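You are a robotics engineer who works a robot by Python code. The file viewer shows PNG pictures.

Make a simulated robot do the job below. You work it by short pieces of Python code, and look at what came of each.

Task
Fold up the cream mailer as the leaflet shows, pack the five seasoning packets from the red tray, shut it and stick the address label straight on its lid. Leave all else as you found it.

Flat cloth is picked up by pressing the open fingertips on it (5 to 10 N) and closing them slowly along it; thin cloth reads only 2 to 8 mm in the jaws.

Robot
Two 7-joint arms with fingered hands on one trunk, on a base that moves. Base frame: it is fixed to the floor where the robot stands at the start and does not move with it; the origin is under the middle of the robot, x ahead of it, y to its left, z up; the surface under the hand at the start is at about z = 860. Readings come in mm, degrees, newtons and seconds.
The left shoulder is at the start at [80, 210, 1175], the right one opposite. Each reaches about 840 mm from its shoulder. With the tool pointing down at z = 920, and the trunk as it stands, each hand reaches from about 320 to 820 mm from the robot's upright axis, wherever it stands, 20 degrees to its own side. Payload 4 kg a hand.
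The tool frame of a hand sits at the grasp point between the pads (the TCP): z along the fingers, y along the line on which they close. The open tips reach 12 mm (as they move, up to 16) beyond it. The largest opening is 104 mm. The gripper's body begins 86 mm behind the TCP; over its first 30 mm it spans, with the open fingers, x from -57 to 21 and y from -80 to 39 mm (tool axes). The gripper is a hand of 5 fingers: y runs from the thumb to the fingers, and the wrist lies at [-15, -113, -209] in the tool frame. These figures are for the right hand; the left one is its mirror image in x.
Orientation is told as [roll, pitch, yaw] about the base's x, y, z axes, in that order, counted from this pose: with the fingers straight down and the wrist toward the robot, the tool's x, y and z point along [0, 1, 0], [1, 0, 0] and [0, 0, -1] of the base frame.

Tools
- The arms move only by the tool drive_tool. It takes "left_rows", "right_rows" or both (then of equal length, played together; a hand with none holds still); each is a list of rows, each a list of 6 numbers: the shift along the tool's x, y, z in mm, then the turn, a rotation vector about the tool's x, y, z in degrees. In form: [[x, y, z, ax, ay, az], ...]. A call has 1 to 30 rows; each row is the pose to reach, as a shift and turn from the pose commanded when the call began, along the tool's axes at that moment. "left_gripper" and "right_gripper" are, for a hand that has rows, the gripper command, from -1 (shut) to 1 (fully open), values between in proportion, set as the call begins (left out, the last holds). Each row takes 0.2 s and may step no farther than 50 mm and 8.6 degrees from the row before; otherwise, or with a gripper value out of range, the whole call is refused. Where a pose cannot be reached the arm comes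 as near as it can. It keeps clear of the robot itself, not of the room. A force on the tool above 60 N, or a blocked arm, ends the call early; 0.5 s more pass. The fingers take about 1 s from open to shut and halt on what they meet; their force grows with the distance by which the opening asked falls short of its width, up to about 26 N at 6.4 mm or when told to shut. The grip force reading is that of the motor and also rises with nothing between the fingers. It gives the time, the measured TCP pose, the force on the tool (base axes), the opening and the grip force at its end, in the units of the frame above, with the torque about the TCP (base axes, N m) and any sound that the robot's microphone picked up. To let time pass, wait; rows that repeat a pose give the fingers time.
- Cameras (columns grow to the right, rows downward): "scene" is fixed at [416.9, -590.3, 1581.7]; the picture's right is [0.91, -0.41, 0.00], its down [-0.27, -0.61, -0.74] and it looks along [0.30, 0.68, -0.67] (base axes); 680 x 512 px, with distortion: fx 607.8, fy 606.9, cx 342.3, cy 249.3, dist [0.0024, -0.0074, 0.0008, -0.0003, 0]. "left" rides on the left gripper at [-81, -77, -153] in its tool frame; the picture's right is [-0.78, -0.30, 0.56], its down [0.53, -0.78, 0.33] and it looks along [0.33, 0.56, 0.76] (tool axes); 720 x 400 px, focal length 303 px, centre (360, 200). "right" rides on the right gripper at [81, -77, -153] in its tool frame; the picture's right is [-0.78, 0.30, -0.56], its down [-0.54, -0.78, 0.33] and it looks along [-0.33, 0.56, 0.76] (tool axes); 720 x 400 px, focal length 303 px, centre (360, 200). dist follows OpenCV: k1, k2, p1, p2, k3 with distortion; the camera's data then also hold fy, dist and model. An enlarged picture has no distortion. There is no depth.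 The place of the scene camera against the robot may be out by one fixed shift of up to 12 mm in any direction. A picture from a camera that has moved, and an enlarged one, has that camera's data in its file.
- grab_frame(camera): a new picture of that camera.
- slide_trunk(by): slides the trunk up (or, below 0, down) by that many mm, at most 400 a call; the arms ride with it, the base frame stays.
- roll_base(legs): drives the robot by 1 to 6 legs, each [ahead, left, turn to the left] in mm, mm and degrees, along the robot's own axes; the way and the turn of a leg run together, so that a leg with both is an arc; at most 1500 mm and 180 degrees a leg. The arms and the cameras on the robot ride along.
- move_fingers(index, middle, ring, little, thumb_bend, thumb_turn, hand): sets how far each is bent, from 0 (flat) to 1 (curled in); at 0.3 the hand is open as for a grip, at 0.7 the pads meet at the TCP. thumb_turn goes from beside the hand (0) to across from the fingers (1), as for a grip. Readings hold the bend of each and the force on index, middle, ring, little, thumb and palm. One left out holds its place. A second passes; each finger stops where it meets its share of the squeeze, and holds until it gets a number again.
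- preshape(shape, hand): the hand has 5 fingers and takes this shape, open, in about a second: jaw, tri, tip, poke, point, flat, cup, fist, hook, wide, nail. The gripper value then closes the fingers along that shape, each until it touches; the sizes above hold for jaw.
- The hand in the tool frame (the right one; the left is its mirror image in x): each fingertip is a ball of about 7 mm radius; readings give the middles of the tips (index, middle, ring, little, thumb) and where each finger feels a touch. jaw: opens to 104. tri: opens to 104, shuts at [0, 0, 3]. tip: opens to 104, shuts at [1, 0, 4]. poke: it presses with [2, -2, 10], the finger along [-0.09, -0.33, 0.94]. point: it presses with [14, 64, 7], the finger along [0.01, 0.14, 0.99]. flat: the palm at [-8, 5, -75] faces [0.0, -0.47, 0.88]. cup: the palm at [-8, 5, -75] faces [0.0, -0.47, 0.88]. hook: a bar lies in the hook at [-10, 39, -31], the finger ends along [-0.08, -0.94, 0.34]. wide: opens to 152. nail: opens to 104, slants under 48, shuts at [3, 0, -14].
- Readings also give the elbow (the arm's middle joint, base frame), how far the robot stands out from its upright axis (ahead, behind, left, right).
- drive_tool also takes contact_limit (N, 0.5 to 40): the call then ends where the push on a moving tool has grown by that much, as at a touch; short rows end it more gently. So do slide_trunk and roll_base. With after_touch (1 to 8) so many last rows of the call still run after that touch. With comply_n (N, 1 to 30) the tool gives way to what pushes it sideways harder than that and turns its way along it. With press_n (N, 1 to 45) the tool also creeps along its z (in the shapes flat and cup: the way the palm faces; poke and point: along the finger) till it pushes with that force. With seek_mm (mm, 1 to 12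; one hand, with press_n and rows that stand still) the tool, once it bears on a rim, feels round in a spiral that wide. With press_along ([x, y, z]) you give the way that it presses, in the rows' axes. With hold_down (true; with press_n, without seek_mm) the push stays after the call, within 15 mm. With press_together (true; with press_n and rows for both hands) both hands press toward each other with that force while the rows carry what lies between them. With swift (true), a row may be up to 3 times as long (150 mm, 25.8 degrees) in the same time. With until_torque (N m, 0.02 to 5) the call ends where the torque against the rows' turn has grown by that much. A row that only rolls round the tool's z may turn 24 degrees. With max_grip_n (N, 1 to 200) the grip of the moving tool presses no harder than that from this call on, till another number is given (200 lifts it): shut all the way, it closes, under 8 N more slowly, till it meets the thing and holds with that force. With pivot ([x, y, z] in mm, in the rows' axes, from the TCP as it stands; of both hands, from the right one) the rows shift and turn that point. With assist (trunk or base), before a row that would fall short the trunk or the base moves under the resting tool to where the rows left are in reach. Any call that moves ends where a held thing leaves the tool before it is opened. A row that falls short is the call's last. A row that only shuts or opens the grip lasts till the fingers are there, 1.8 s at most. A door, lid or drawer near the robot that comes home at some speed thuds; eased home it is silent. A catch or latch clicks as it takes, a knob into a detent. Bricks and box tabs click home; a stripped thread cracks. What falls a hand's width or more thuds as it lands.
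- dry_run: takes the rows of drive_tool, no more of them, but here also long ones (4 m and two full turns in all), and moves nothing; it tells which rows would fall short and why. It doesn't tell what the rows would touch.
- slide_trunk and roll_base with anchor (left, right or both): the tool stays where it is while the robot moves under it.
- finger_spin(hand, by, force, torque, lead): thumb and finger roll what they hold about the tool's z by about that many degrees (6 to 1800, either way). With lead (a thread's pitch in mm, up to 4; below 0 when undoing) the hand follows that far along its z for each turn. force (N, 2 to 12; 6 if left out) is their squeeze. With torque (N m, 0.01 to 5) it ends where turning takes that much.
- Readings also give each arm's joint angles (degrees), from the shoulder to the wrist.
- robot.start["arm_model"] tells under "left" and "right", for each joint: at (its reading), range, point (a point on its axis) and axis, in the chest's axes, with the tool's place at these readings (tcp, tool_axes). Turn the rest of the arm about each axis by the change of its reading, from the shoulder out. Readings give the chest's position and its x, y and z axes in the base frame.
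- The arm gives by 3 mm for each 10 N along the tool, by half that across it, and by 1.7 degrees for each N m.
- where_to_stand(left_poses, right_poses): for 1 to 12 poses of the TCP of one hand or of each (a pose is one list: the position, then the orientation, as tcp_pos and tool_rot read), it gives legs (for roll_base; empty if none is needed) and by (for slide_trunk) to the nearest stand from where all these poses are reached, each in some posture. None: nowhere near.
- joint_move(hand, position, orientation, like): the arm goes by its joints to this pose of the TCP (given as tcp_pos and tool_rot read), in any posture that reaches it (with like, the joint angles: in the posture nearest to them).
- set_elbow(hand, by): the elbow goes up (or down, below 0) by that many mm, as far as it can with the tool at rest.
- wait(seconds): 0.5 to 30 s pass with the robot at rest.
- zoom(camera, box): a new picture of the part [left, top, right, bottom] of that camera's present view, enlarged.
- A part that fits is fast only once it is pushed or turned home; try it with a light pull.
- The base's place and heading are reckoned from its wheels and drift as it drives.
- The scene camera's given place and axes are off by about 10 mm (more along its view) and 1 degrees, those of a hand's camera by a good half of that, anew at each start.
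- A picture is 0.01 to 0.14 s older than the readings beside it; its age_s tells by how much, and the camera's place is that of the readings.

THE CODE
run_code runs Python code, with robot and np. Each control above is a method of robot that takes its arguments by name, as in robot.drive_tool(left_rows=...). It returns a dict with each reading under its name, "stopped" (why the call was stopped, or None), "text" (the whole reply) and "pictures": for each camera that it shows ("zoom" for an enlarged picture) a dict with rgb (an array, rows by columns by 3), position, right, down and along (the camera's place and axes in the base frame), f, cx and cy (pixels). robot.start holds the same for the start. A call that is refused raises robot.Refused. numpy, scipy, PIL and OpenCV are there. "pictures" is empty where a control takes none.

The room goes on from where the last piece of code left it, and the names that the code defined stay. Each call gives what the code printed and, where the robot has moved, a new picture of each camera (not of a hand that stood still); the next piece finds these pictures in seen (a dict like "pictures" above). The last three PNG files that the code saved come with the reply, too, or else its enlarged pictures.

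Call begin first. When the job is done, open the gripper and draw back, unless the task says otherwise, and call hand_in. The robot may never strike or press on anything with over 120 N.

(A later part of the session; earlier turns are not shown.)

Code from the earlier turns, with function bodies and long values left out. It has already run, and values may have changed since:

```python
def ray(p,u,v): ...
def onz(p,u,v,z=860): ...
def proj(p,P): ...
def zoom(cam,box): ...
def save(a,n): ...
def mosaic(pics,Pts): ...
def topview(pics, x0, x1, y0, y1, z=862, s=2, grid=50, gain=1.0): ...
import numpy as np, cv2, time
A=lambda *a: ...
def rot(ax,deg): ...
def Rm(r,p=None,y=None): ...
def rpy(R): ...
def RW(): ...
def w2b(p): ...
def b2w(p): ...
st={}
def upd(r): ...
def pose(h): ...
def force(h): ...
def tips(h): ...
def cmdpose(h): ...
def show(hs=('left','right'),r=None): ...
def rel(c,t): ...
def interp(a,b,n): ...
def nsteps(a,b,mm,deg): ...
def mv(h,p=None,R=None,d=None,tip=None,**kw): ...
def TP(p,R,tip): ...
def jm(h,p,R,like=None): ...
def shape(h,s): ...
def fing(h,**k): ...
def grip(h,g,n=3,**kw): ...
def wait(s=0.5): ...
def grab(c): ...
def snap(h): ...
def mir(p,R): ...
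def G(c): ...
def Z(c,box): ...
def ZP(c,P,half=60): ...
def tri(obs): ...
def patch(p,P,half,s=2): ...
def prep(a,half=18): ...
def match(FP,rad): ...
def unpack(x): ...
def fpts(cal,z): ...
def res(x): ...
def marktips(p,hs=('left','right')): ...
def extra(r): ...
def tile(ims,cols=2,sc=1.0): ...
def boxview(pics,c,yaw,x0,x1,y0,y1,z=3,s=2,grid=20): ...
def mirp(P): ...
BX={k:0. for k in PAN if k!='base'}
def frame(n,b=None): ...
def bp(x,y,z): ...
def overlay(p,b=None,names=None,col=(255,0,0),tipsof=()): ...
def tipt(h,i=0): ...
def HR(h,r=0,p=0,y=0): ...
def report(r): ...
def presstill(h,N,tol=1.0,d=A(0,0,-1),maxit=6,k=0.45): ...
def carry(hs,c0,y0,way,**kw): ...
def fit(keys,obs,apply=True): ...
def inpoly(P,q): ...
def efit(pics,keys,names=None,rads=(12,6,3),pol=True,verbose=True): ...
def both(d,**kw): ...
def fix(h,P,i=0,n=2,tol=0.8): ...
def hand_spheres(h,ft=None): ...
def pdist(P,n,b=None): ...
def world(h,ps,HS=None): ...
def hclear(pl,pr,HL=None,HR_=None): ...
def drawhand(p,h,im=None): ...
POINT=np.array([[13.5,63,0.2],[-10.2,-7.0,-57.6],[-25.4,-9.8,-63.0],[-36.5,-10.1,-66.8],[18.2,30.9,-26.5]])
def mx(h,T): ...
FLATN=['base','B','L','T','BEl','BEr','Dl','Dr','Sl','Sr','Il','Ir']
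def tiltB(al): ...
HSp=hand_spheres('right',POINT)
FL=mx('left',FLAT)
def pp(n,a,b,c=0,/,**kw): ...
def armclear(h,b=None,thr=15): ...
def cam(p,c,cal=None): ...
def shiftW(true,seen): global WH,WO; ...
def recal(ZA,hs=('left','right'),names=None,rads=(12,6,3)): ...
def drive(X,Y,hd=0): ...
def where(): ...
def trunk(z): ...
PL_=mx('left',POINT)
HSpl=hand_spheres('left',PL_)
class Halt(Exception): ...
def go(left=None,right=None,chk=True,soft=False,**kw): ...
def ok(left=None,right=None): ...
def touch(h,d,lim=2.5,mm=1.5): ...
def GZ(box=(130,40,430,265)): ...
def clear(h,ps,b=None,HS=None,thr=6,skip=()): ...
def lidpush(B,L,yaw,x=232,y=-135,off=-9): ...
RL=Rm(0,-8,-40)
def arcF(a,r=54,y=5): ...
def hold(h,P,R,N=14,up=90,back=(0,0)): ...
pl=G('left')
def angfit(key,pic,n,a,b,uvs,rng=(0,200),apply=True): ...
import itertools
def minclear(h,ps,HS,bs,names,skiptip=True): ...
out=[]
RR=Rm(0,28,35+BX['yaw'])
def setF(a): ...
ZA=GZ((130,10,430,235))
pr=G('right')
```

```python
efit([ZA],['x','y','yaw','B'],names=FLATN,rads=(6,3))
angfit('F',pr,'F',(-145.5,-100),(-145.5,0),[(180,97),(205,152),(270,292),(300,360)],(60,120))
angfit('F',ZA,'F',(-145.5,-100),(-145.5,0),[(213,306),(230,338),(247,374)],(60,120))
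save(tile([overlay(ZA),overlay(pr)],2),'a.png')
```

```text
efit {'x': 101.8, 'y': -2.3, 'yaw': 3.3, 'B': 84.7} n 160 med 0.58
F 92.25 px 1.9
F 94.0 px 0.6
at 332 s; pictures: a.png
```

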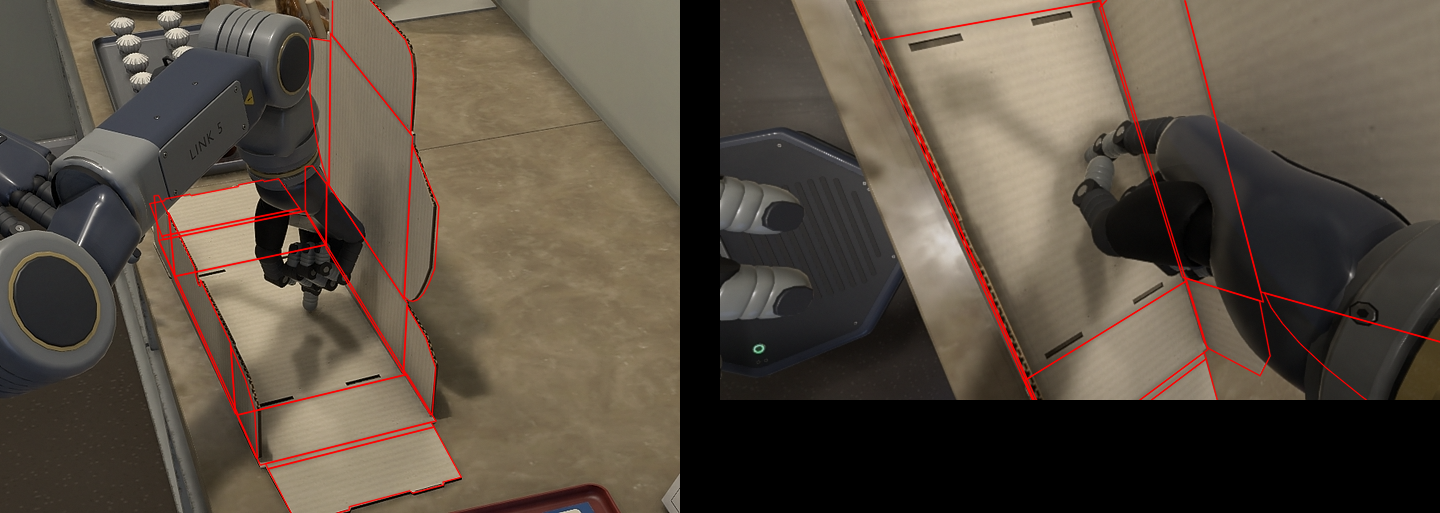

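```python
BX['F']=93.5
mv('left',d=[10,40,40]); shape('left','point'); wait(1)
RL=Rm(0,0,-72)
def pullF(a,r=58,y=85): return TP(pp('F',-75-r,y,8.5,F=a),RL,PL_[0])
w0=pullF(102); pre=[(w0[0]+A(0,20,55),RL),w0]
for a in (102,80,58): print(a,clear('left',pullF(a),dict(F=min(a,93)),HSpl,thr=10),hclear(pullF(a),pose('right')))
print(ok(left=pre+[pullF(a) for a in (90,75,58)]))
```

```text
102 {'F': ('tip4', 4), 'FEl': ('tip4', 7)} ('f0m', 'thm', 86)
80 {'F': ('tip0', 0)} ('f0p', 'cam', 91)
58 {'F': ('tip0', 0)} ('f0p', 'cam', 100)
ok
at 335 s; pictures: scene, right, left
```

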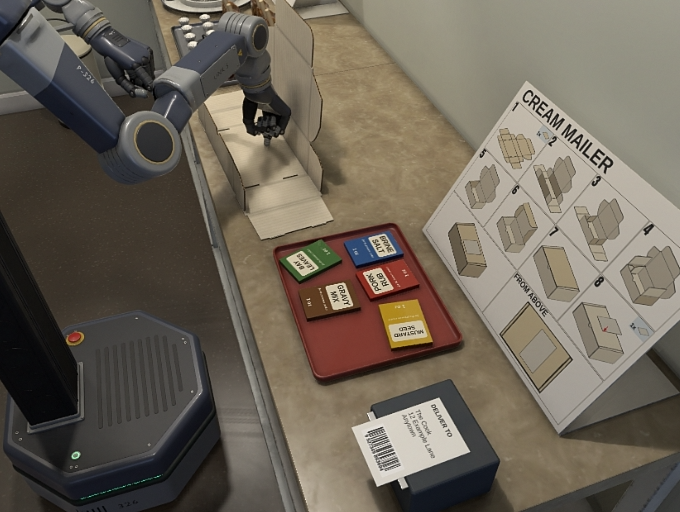

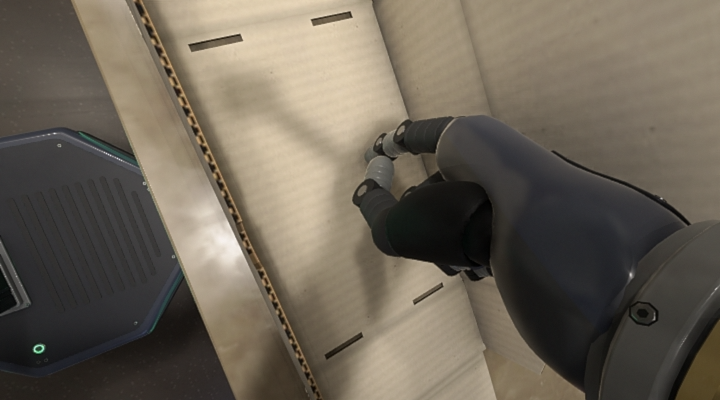

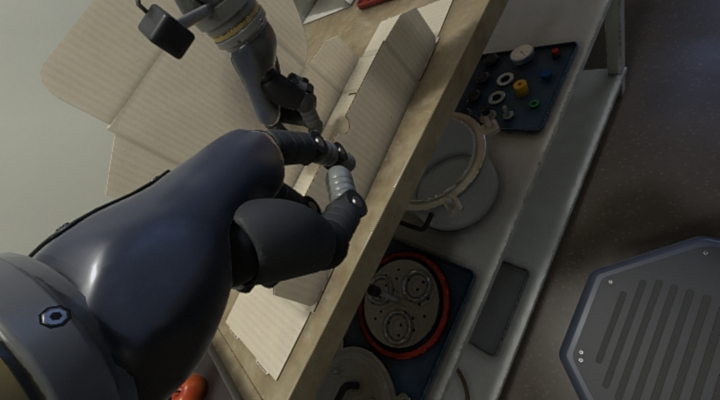

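```python
def pullF(a,r=58,y=50): return TP(pp('F',-75-r,y,8.5,F=a),RL,PL_[0])
w0=pullF(102); pre=[(w0[0]+A(0,20,45),RL),w0]; print(hclear(w0,pose('right')))
go(left=pre); go(left=[pullF(a) for a in (90,75,60)],mm=6,hold=3); print(force('left'),st['left_finger forces']); show('left')
go(left=[pullF(a) for a in (75,90,104)],mm=10); mv('left',d=[0,50,50])
BX['F']=90; ZA=GZ((150,80,350,230)); pr=G('right'); pl=G('left'); efit([ZA,pl,pr],['x','y','yaw'],names=['base','Sl','Sr','Il','Ir','BEr','BEl'],rads=(6,3))
save(tile([overlay(ZA),overlay(pl)],2),'a.png')
```

```text
('f0m', 'thm', 56)
[ 1.7  0.4 -0.7] [1.6, 0.1, 0.0, 0.0, 0.0, 0.0]
left p [ -3.9 107.3  56.9] rpy [  0.1  -0.4 -71.7] F [ 1.7  0.4 -0.7] w 96.2 ff [1.6, 0.1, 0.0, 0.0, 0.0, 0.0] q [-3, -4, 8, 108, 36, -93, -69]
efit {'x': 97.8, 'y': -3.9, 'yaw': 4.2} n 135 med 0.41
at 342 s; pictures: scene, left, a.png
```

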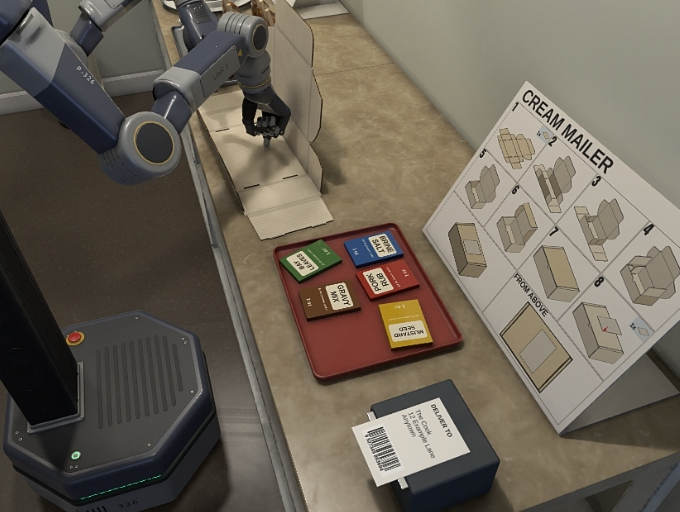

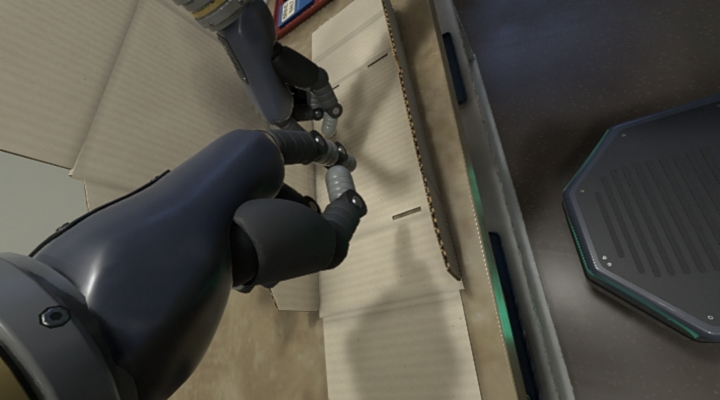

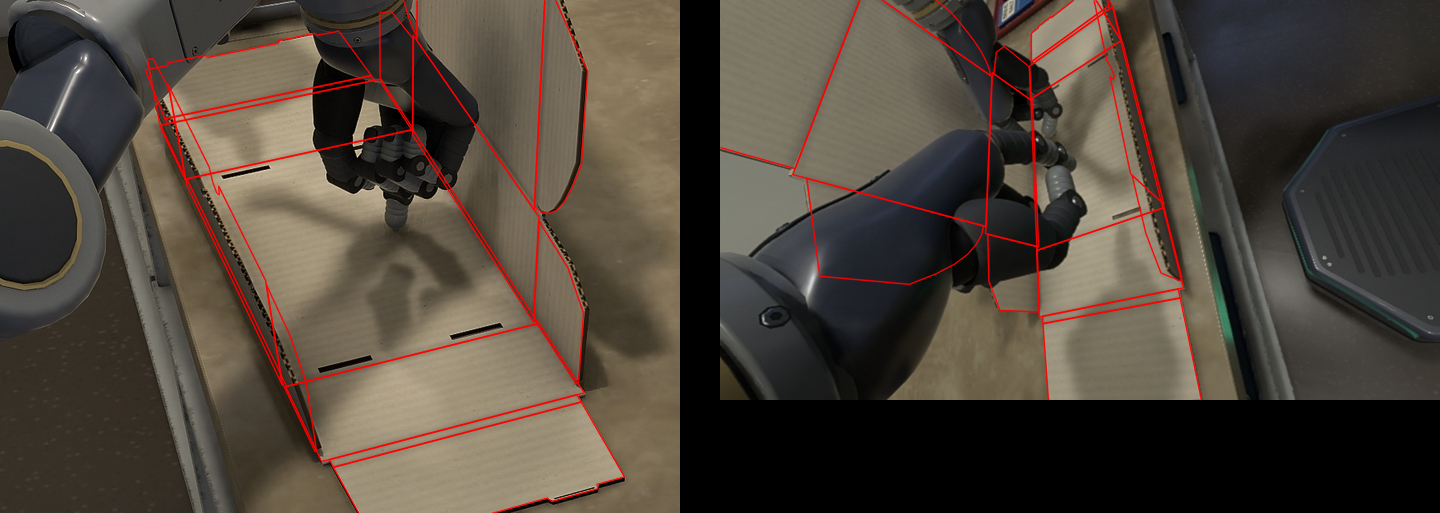

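```python
angfit('F',pl,'F',(-145.5,0),(-145.5,100),[(410,120),(420,165),(430,205)],(60,120))
angfit('F',ZA,'F',(-145.5,-100),(-145.5,0),[(222,230),(262,305)],(60,120))
def earpt(n,a,r=55,hgt=50,off=-8.5):
    s=1 if n[-1]=='l' else -1; xs=-1 if n[0]=='F' else 1
    return pp(n,xs*(75+hgt),s*(112.5+r),off,**{n:a})
def evalear(h,n,Rf,angs,T,HS,hgt=50,r=55,other=None):
    W=[]
    for a in angs:
        w=TP(earpt(n,a,r,hgt),Rf(a),T); W.append(w)
        print(n,a,clear(h,w,{n:max(a,0)},HS,thr=5),hclear(w,pose('right'),HS) if h=='left' else hclear(pose('left'),w,None,HS))
    return W
W1=evalear('left','FEl',lambda a:Rm(0,10,-45-a*0.2),[-12,0,30,60,90,110,128],PL_[0],HSpl)
W2=evalear('left','BEl',lambda a:Rm(0,10,-125+a*0.25),[-12,0,30,60,90,110,128],PL_[0],HSpl)
print(ok(left=[(W1[0][0]+A(0,0,60),W1[0][1])]+W1)); print(ok(left=[(W2[0][0]+A(-40,60,20),W2[0][1])]+W2))
```

```text
F 81.75 px 0.3
F 82.75 px 1.5
FEl -12 {'FEl': ('f0m', 4)} ('f0p', 'cam', 151)
FEl 0 {'FEl': ('f0d', -4)} ('f0p', 'cam', 150)
FEl 30 {'FEl': ('f0d', -4)} ('f0p', 'cam', 142)
FEl 60 {'FEl': ('f0d', -4)} ('f0p', 'cam', 128)
FEl 90 {'FEl': ('f0d', -3)} ('f0m', 'f0p', 102)
FEl 110 {'FEl': ('f0d', -2)} ('f0m', 'palm', 85)
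FEl 128 {'FEl': ('f0d', -1)} ('f0m', 'palm', 74)
BEl -12 {} ('f0m', 'f0p', 135)
BEl 0 {'BEl': ('f0d', -3)} ('f0m', 'f0p', 134)
BEl 30 {'BEl': ('f0d', -3), 'Dl': ('palm', 4)} ('f0m', 'f0p', 126)
BEl 60 {'BEl': ('f0d', -4), 'Dl': ('palm', -9)} ('f0m', 'f0p', 108)
BEl 90 {'BEl': ('f0d', -3), 'Dl': ('palm', -12)} ('f0m', 'f0p', 84)
BEl 110 {'BEl': ('f0d', -3), 'Dl': ('palm', -9)} ('f0m', 'f0p', 65)
BEl 128 {'L': ('f2p', -3), 'BEl': ('f0d', -2), 'Dl': ('palm', -11)} ('f0m', 'f0p', 49)
ok
ok
at 342 s; pictures: scene
```

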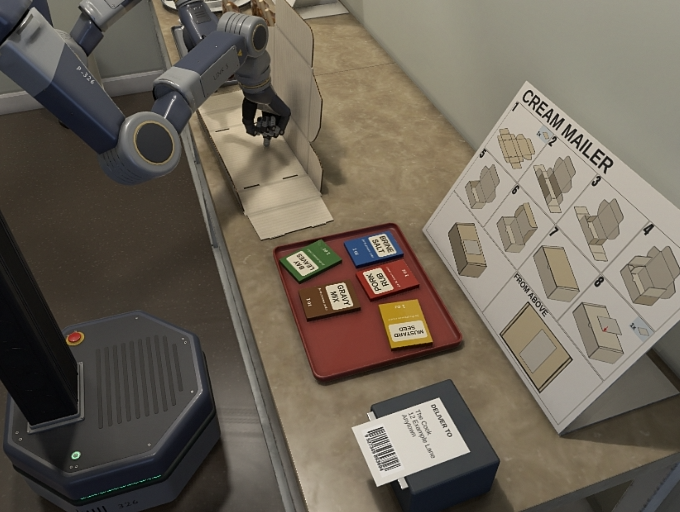

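```python
BX['F']=82.2
RL=Rm(0,0,-45)
def pushF(a,r=52,y=32): return TP(pp('F',-75-r,y,-9,F=a),RL,PL_[0])
print([(clear('left',pushF(a),dict(F=max(a,82)),HSpl),hclear(pushF(a),pose('right'))) for a in (68,100,128)])
def measF():
    ZA=GZ((150,80,350,230)); pl=G('left'); pr=G('right'); efit([ZA,pl,pr],['x','y','yaw'],names=['base','Sl','Sr','Il','Ir','BEr','BEl'],rads=(6,3)); return ZA,pl,pr
w0=pushF(66); go(left=[(w0[0]+A(0,20,55),RL),w0]); go(left=[pushF(a) for a in (80,95,110,120,128)],mm=6,hold=3); print(force('left'),st['left_finger forces'],(tips('left')[0]-pp('F',-127,32,-9,F=128)))
go(left=[pushF(a) for a in (110,90,70)],mm=10); mv('left',d=[0,20,55]); mv('left',TP(bp(-50,110,115),Rm(0,0,-72),PL_[0])[0],Rm(0,0,-72))
BX['F']=88; ZA,pl,pr=measF()
save(tile([overlay(ZA),overlay(pl)],2),'a.png')
```

```text
[({}, ('f0m', 'thp', 84)), ({'F': ('tip0', 0)}, ('f0m', 'thp', 59)), ({'F': ('tip0', 0)}, ('f0m', 'thm', 41))]
[-4.3 -0.5  0.8] [3.6, 0.1, 0.0, 0.0, 0.1, 0.0] [-3.7  2.7 -0.4]
efit {'x': 99.3, 'y': -3.4, 'yaw': 3.9} n 150 med 0.41
at 351 s; pictures: scene, left, a.png
```

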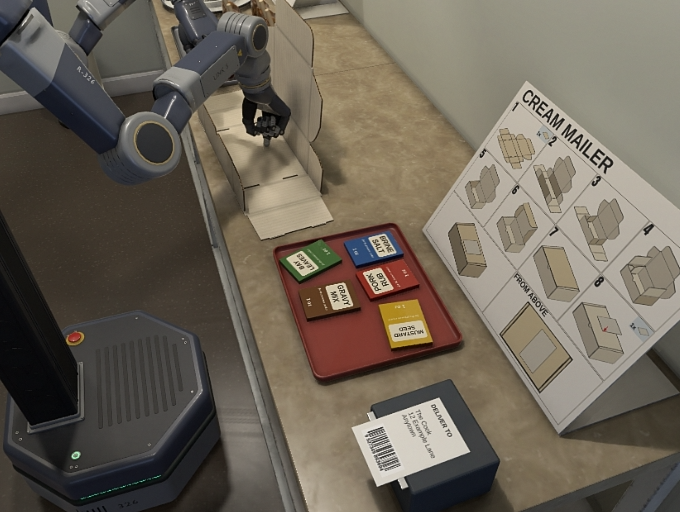

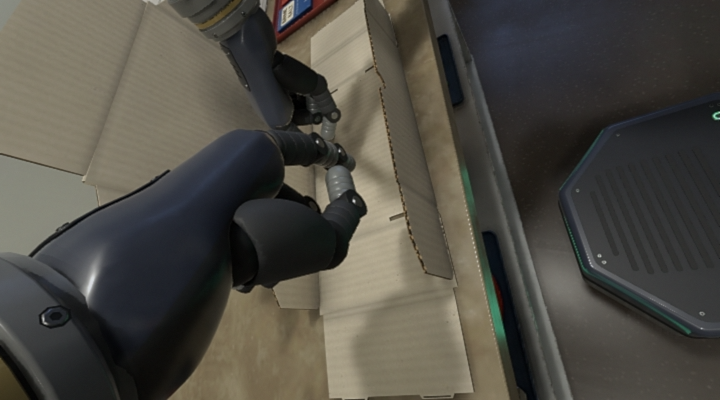

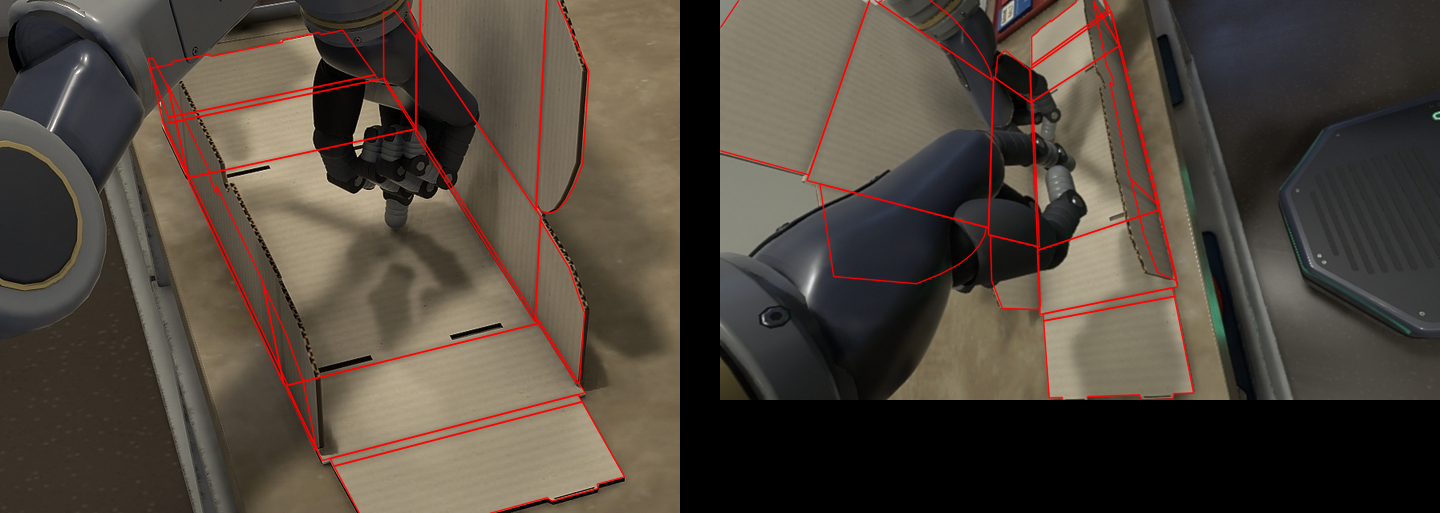

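```python
angfit('F',ZA,'F',(-145.5,-100),(-145.5,0),[(247,217),(273,265)],(60,120))
RL=Rm(0,0,-72); w0=pullF(103); go(left=[(w0[0]+A(0,20,45),RL),w0]); go(left=[pullF(a) for a in (90,78,66.5)],mm=6,hold=3); print(force('left'),st['left_finger forces'])
go(left=[pullF(a) for a in (78,90,104)],mm=10); mv('left',d=[0,50,50])
BX['F']=88; ZA,pl,pr=measF()
save(tile([overlay(ZA),overlay(pl)],2),'a.png')
```

```text
F 94.0 px 1.0
[1.4 0.5 0. ] [1.4, 0.0, 0.1, 0.0, 0.0, 0.0]
efit {'x': 98.6, 'y': -3.7, 'yaw': 4.1} n 141 med 0.48
at 358 s; pictures: scene, left, a.png
```

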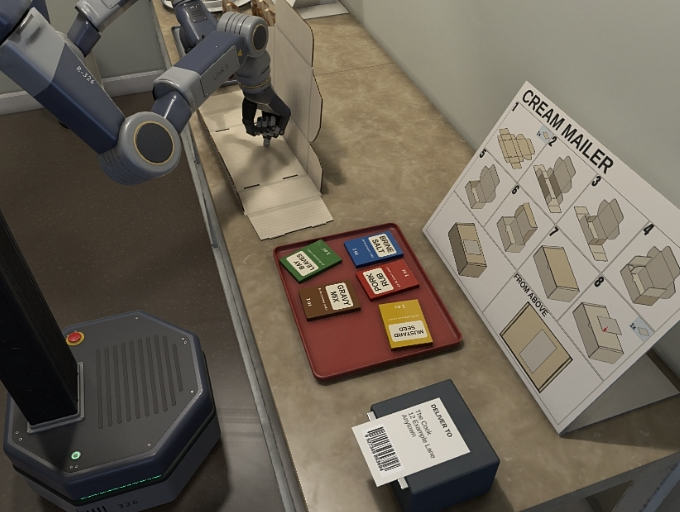

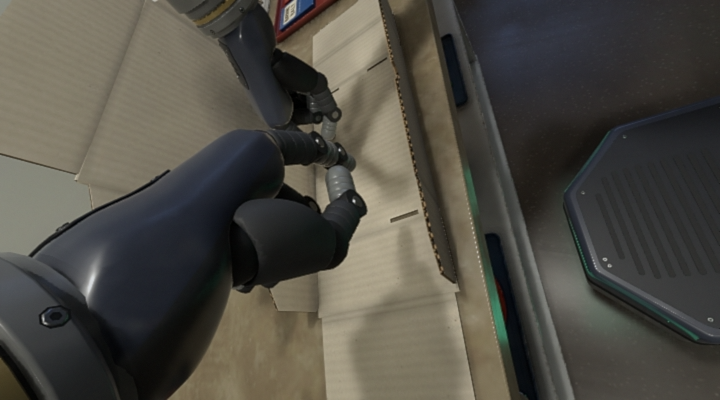

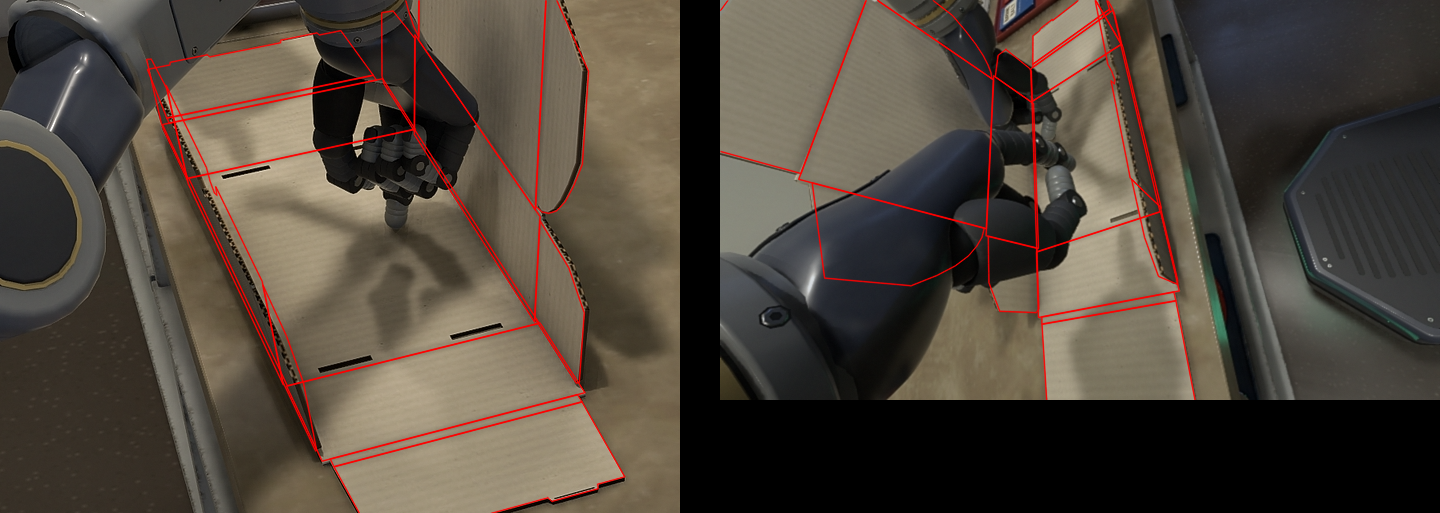

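```python
RL=Rm(0,0,-45); w0=pushF(70); go(left=[(w0[0]+A(0,20,55),RL),w0]); go(left=[pushF(89)],mm=3,hold=2); go(left=[pushF(72)],mm=6); mv('left',d=[0,20,50])
BX['F']=88
def earpath(n,angs,Rf,T,r=55,hgt=48): return [TP(earpt(n,a,r,hgt,-9),Rf(a),T) for a in angs]
Rf=lambda a:Rm(0,15,-45-a*0.2)
W1=earpath('FEl',[-16,0,20,40,60,80,100,112,122],Rf,PL_[0])
go(left=[(W1[0][0]+A(0,0,50),W1[0][1]),W1[0]]); go(left=W1[1:],mm=7,hold=3); print(force('left'),st['left_finger forces'])
pa=G('right')
go(left=earpath('FEl',[100,80,65],Rf,PL_[0]),mm=10); mv('left',d=[0,10,55])
BX['FEl']=88; ZA,pl,pr=measF()
save(tile([overlay(pa,{**BX,'FEl':122}),overlay(pr),overlay(ZA),overlay(pl)],2),'a.png')
```

```text
[-2.9 -0.9  0.7] [3.0, 0.1, 0.1, 0.1, 0.0, 0.0]
efit {'x': 96.2, 'y': -9.8, 'yaw': 3.2} n 38 med 1.23
at 373 s; pictures: scene, right, left, a.png
```

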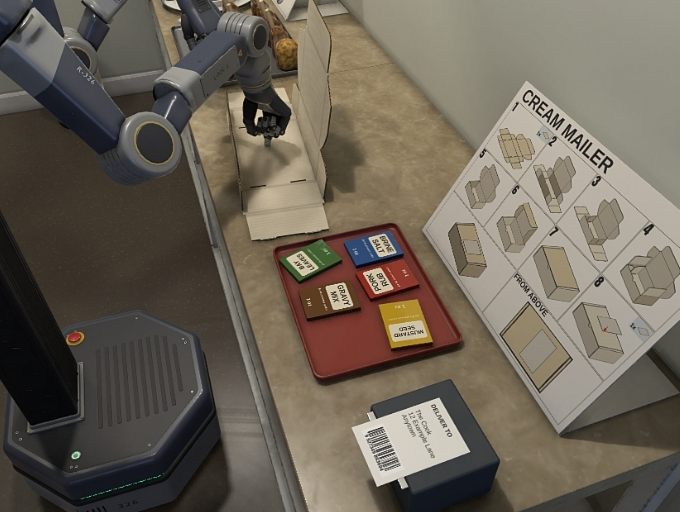

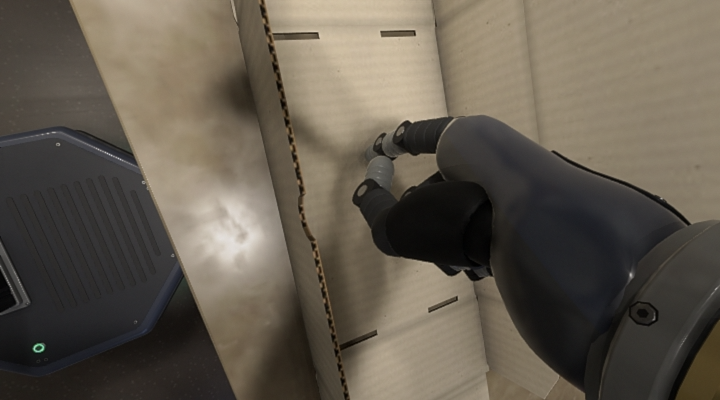

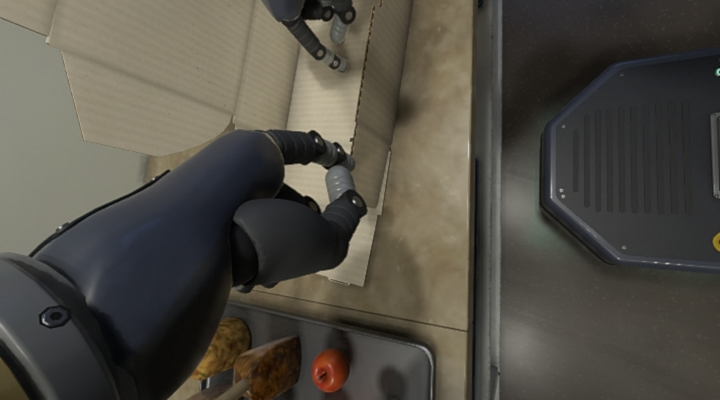

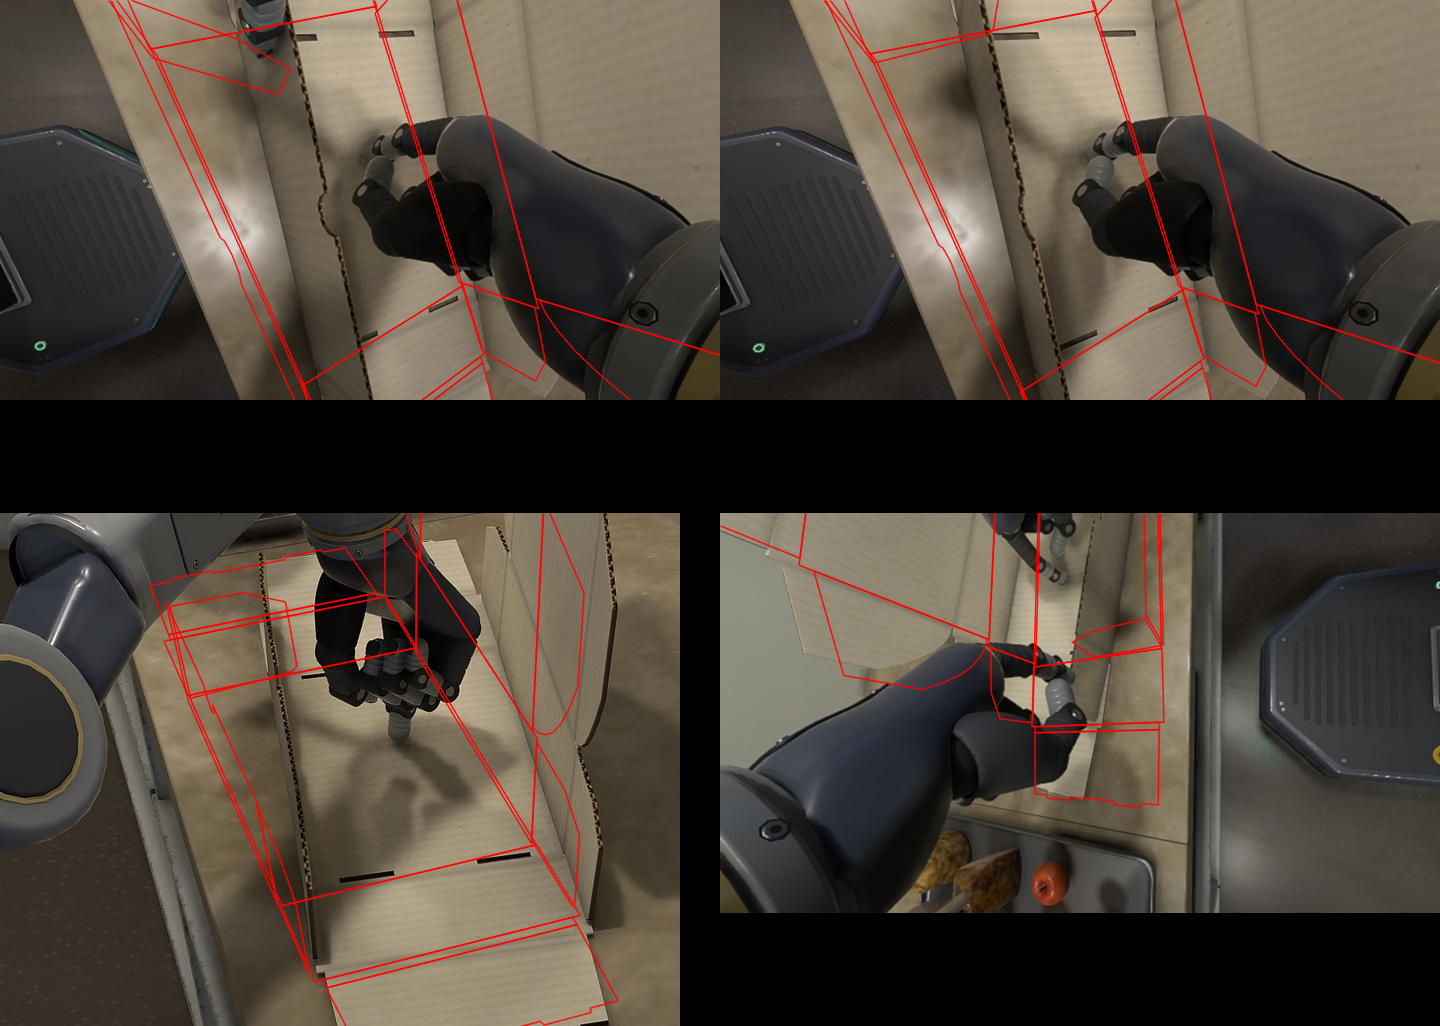

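```python
wait(1); show(); print(tips('right')[0])
BX['FEl']=0
fit(['x','y','yaw'],[(ZA,'base',-54,-110,341,368),(ZA,'base',54,-110,530,341),(ZA,'Sr',-75.5,-187.5,317,455),(ZA,'Sr',75.5,-187.5,592,416)])
ZA=GZ((150,20,430,250)); efit([ZA,pl,pr],['x','y','yaw','B'],names=FLATN,rads=(8,4,3))
angfit('F',pr,'F',(-145.5,-100),(-145.5,0),[(280,80),(295,160),(330,310)],(60,120))
save(tile([overlay(ZA),overlay(pl)],2),'a.png')
```

```text
left p [ 36.8 209.6 120.4] rpy [ -0.3  15.2 -57.6] F [0.8 0.4 1.1] w 96.1 ff [0.0, 0.1, 0.0, 0.0, 0.0, 0.0] q [0, 15, 14, 108, 19, -115, -61]
right p [ 92.  -37.4  36.8] rpy [ 0.1 26.1 39. ] F [ 2.1  0.2 12.8] w 95.8 ff [12.6, 0.0, 0.1, 0.0, 0.0, 0.0] q [12, 38, -60, 76, 32, -86, 6]
[127.8   9.5  10.4]
{'x': 129.9, 'y': -13.6, 'yaw': -6.1} res mm [-0.1, -1.3, -0.4, -0.6, -0.1, 0.9, 0.5, 0.7]
efit {'x': 129.6, 'y': -13.3, 'yaw': -6.1, 'B': 82.2} n 259 med 0.47
F 93.25 px 1.0
at 374 s; pictures: scene, right, a.png
```

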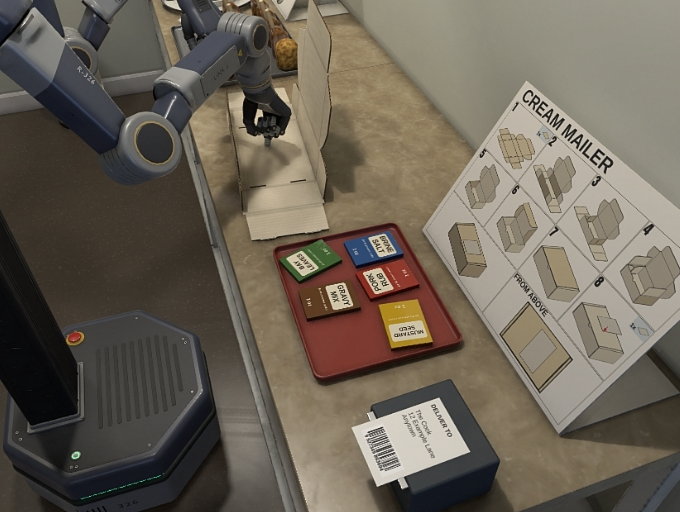

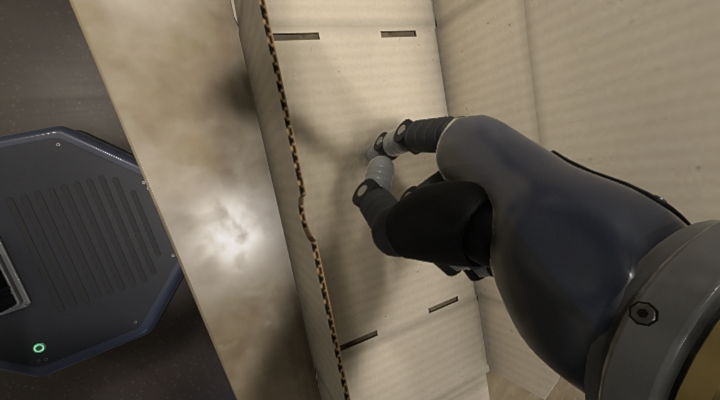

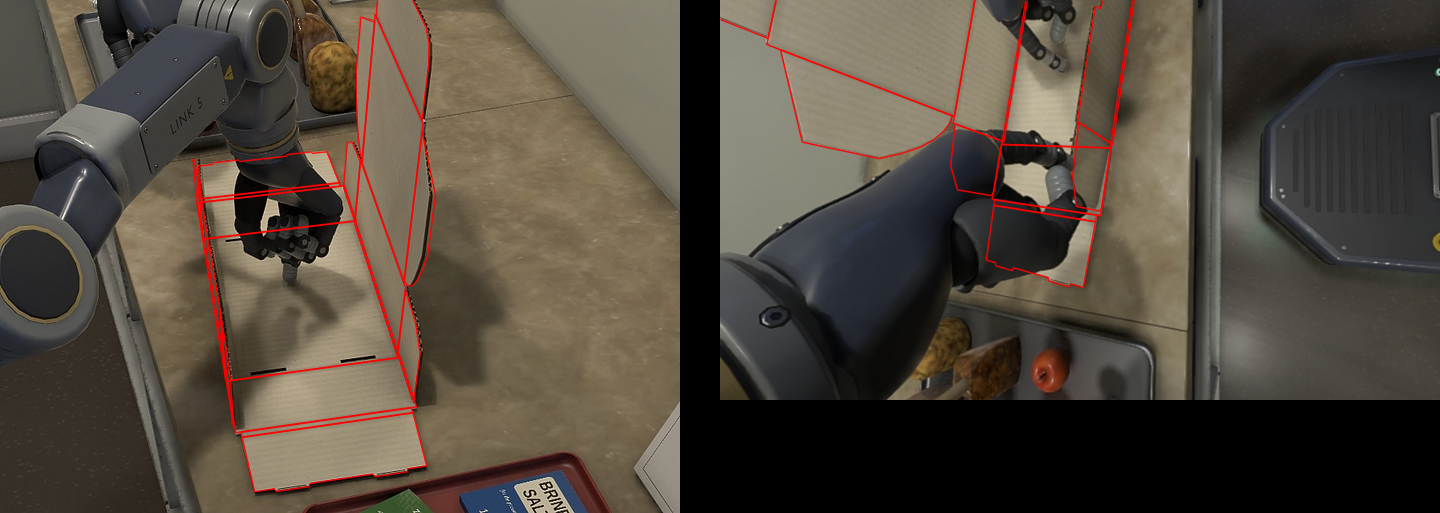

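```python
RL=Rm(0,0,-72); w0=pullF(103,y=60); print(hclear(w0,pose('right')))
go(left=[(w0[0]+A(0,20,45),RL),w0]); go(left=[pullF(a,y=60) for a in (90,78,68)],mm=6,hold=1); go(left=[pullF(a,y=60) for a in (80,92)],mm=10)
BX['F']=83
mv('right',d=[0,0,15]); mv('right',d=[-5,-20,60])
RR=Rm(0,0,72); wr=TP(pp('F',-133,-65,16),RR,POINT[0]); go(right=[(wr[0]+A(0,0,35),RR),wr])
# pull to x=70, yaw 0 with both tips inside the front wall
b1=dict(x=70,y=-10,yaw=0)
go(left=TP(pp('F',-130,60,8.5,**b1),RL,PL_[0]),right=TP(pp('F',-130,-65,8.5,**b1),RR,POINT[0]),mm=5)
both([10,0,0]); go(left=(cmdpose('left')[0]+A(0,60,50),RL),right=(cmdpose('right')[0]+A(0,-60,50),RR))
BX.update(b1); ZA=GZ((130,20,410,250)); pl=G('left');pr=G('right'); efit([ZA,pl,pr],['x','y','yaw','B'],names=FLATN,rads=(15,8,4,3))
save(tile([overlay(ZA),overlay(pl)],2),'a.png')
```

```text
('f0m', 'palm', 43)
efit {'x': 73.1, 'y': -8.7, 'yaw': -0.3, 'B': 81.3} n 360 med 0.72
at 389 s; pictures: scene, right, left, a.png
```

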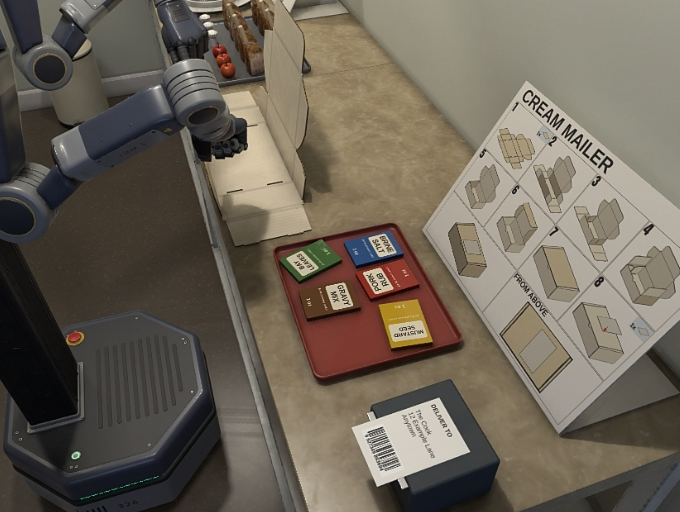

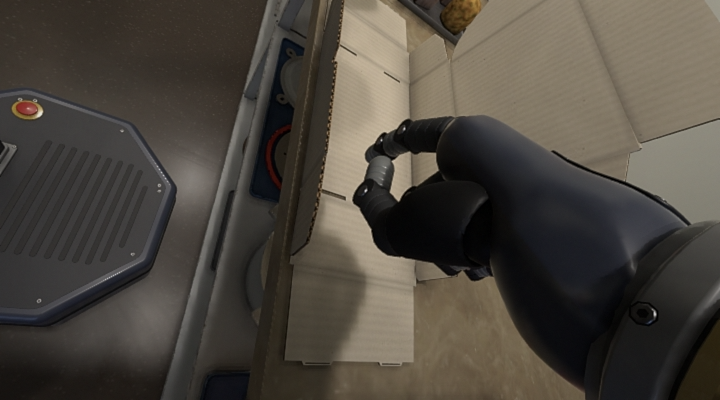

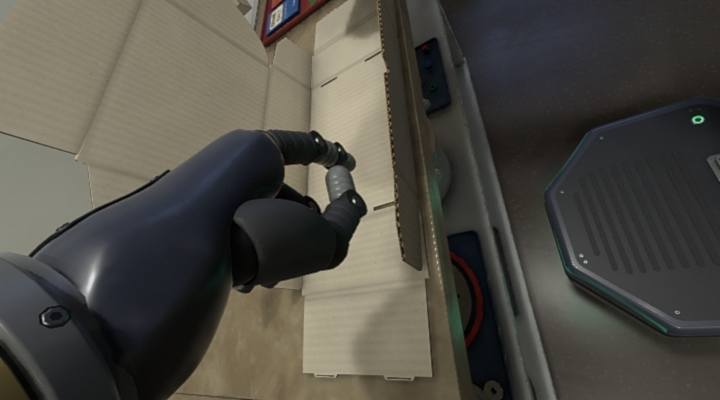

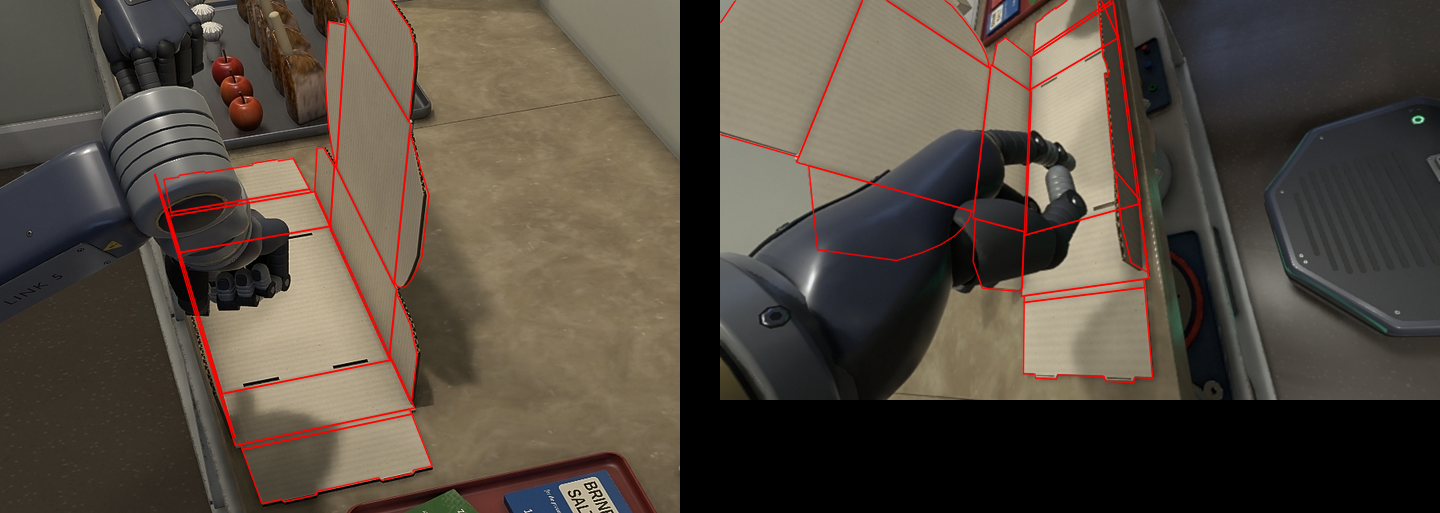

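```python
save(tile([ZP('scene',bp(-75,-170,10),22)['rgb'],ZP('scene',bp(75,-170,10),22)['rgb'],ZP('left',bp(-75,165,10),55)['rgb'],ZP('left',bp(75,165,10),55)['rgb']],2),'a.png')
```

```text
at 389 s; pictures: a.png
```

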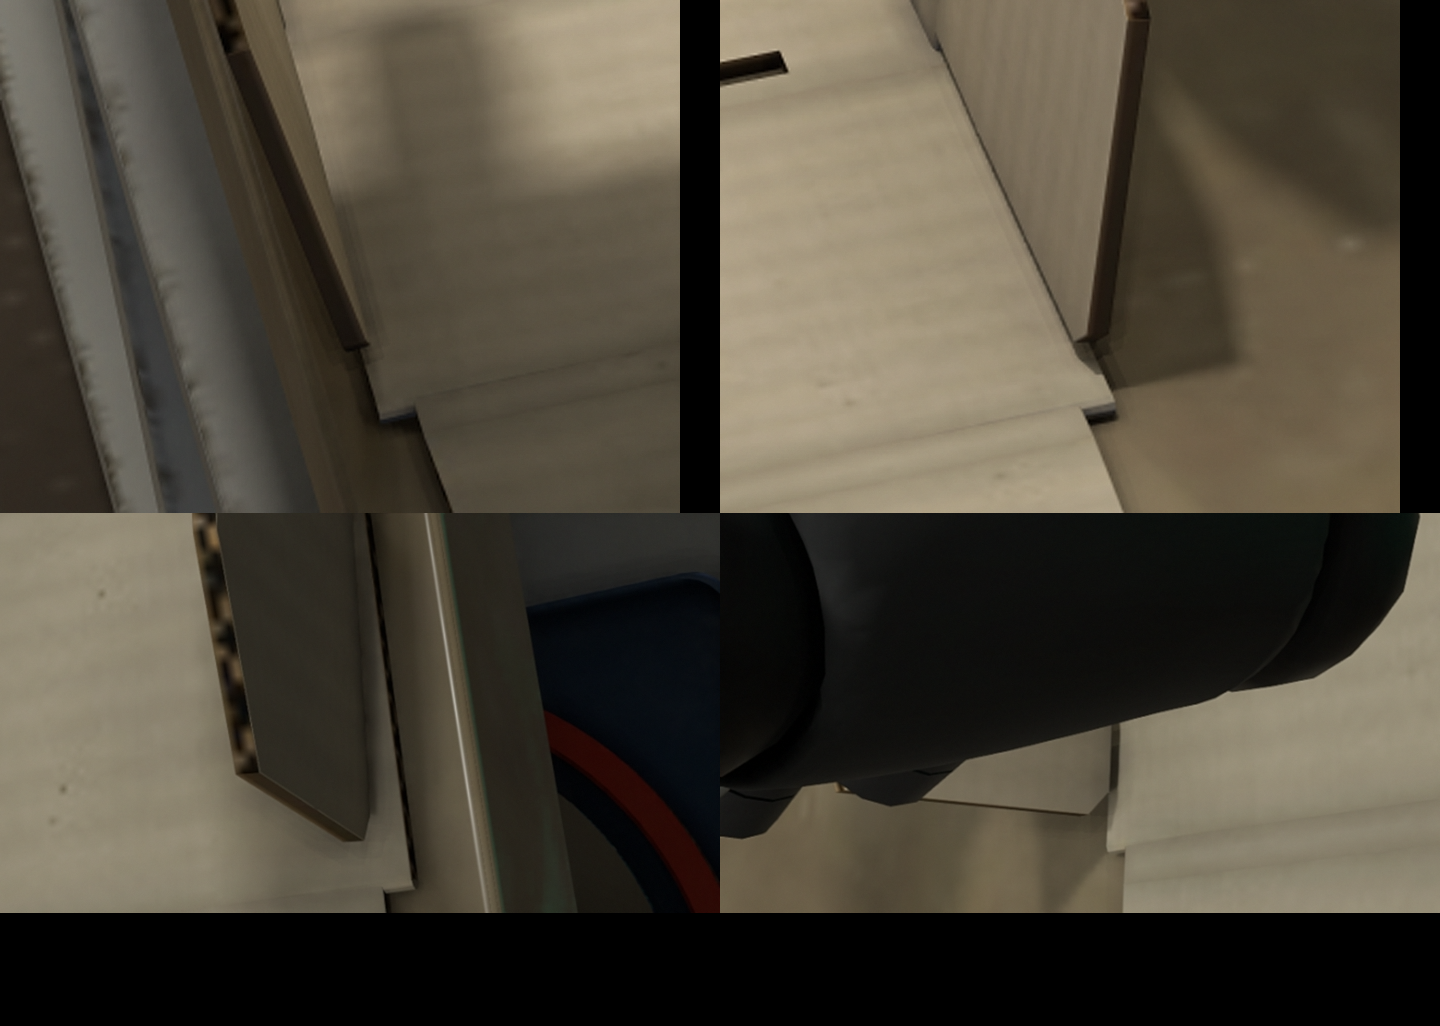

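```python
BX.update(F=82,FEl=5)
RR=Rm(0,25,45); hold('right',bp(15,25,10),RR,18,up=95); 
Rf=lambda a:Rm(0,8,-35-a*0.3)
for a in (-14,0,30,60,90,122):
    w=TP(earpt('FEl',a,57,17,-9),Rf(a),PL_[0]); print(a,clear('left',w,dict(FEl=max(a,5)),HSpl,thr=6),hclear(w,pose('right')))
W1=earpath('FEl',[-14,0,10,20,30,40,50],Rf,PL_[0],57,17)
go(left=[(W1[0][0]+A(-10,0,95),W1[0][1]),(W1[0][0]+A(-10,0,0),W1[0][1]),W1[0]])
for a,w in zip([0,10,20,30,40,50],W1[1:]):
    go(left=w,mm=4,hold=2); print(a,force('left'),st['left_finger forces'])
    if st['left_finger forces'][0]>3: break
ZA=GZ((130,20,410,250)); pl=G('left');pr=G('right')
save(tile([overlay(pr,{**BX,'FEl':a}),overlay(pl,{**BX,'FEl':a})],2),'a.png')
```

```text
hold [-3.5 -5.2 18.5] [87.6 14.1 10.9]
-14 {} ('f0m', 'f0p', 161)
0 {'FEl': ('f0p', -3)} ('f0m', 'f0p', 155)
30 {'FEl': ('f0m', -8)} ('f0m', 'f0p', 135)
60 {'FEl': ('f0m', -7)} ('f0m', 'f0p', 108)
90 {'FEl': ('f0m', -5)} ('f0m', 'f0p', 78)
122 {'FEl': ('f0m', -2)} ('f0m', 'f0p', 54)
0 [-0.4  0.1 -0.3] [0.0, 0.1, 0.0, 0.0, 0.0, 0.0]
10 [ 0.2 -0.3  0.1] [0.2, 0.1, 0.0, 0.0, 0.0, 0.0]
20 [-1.5 -0.7 -1.1] [0.7, 0.0, 0.1, 0.0, 0.0, 0.0]
30 [-0.8  0.1  0.6] [0.9, 0.1, 0.0, 0.1, 0.0, 0.1]
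40 [-1.1  0.  -0.4] [1.0, 0.0, 0.0, 0.0, 0.1, 0.0]
50 [-0.4  1.3  0.4] [0.9, 0.0, 0.0, 0.1, 0.1, 0.1]
at 410 s; pictures: scene, right, left, a.png
```

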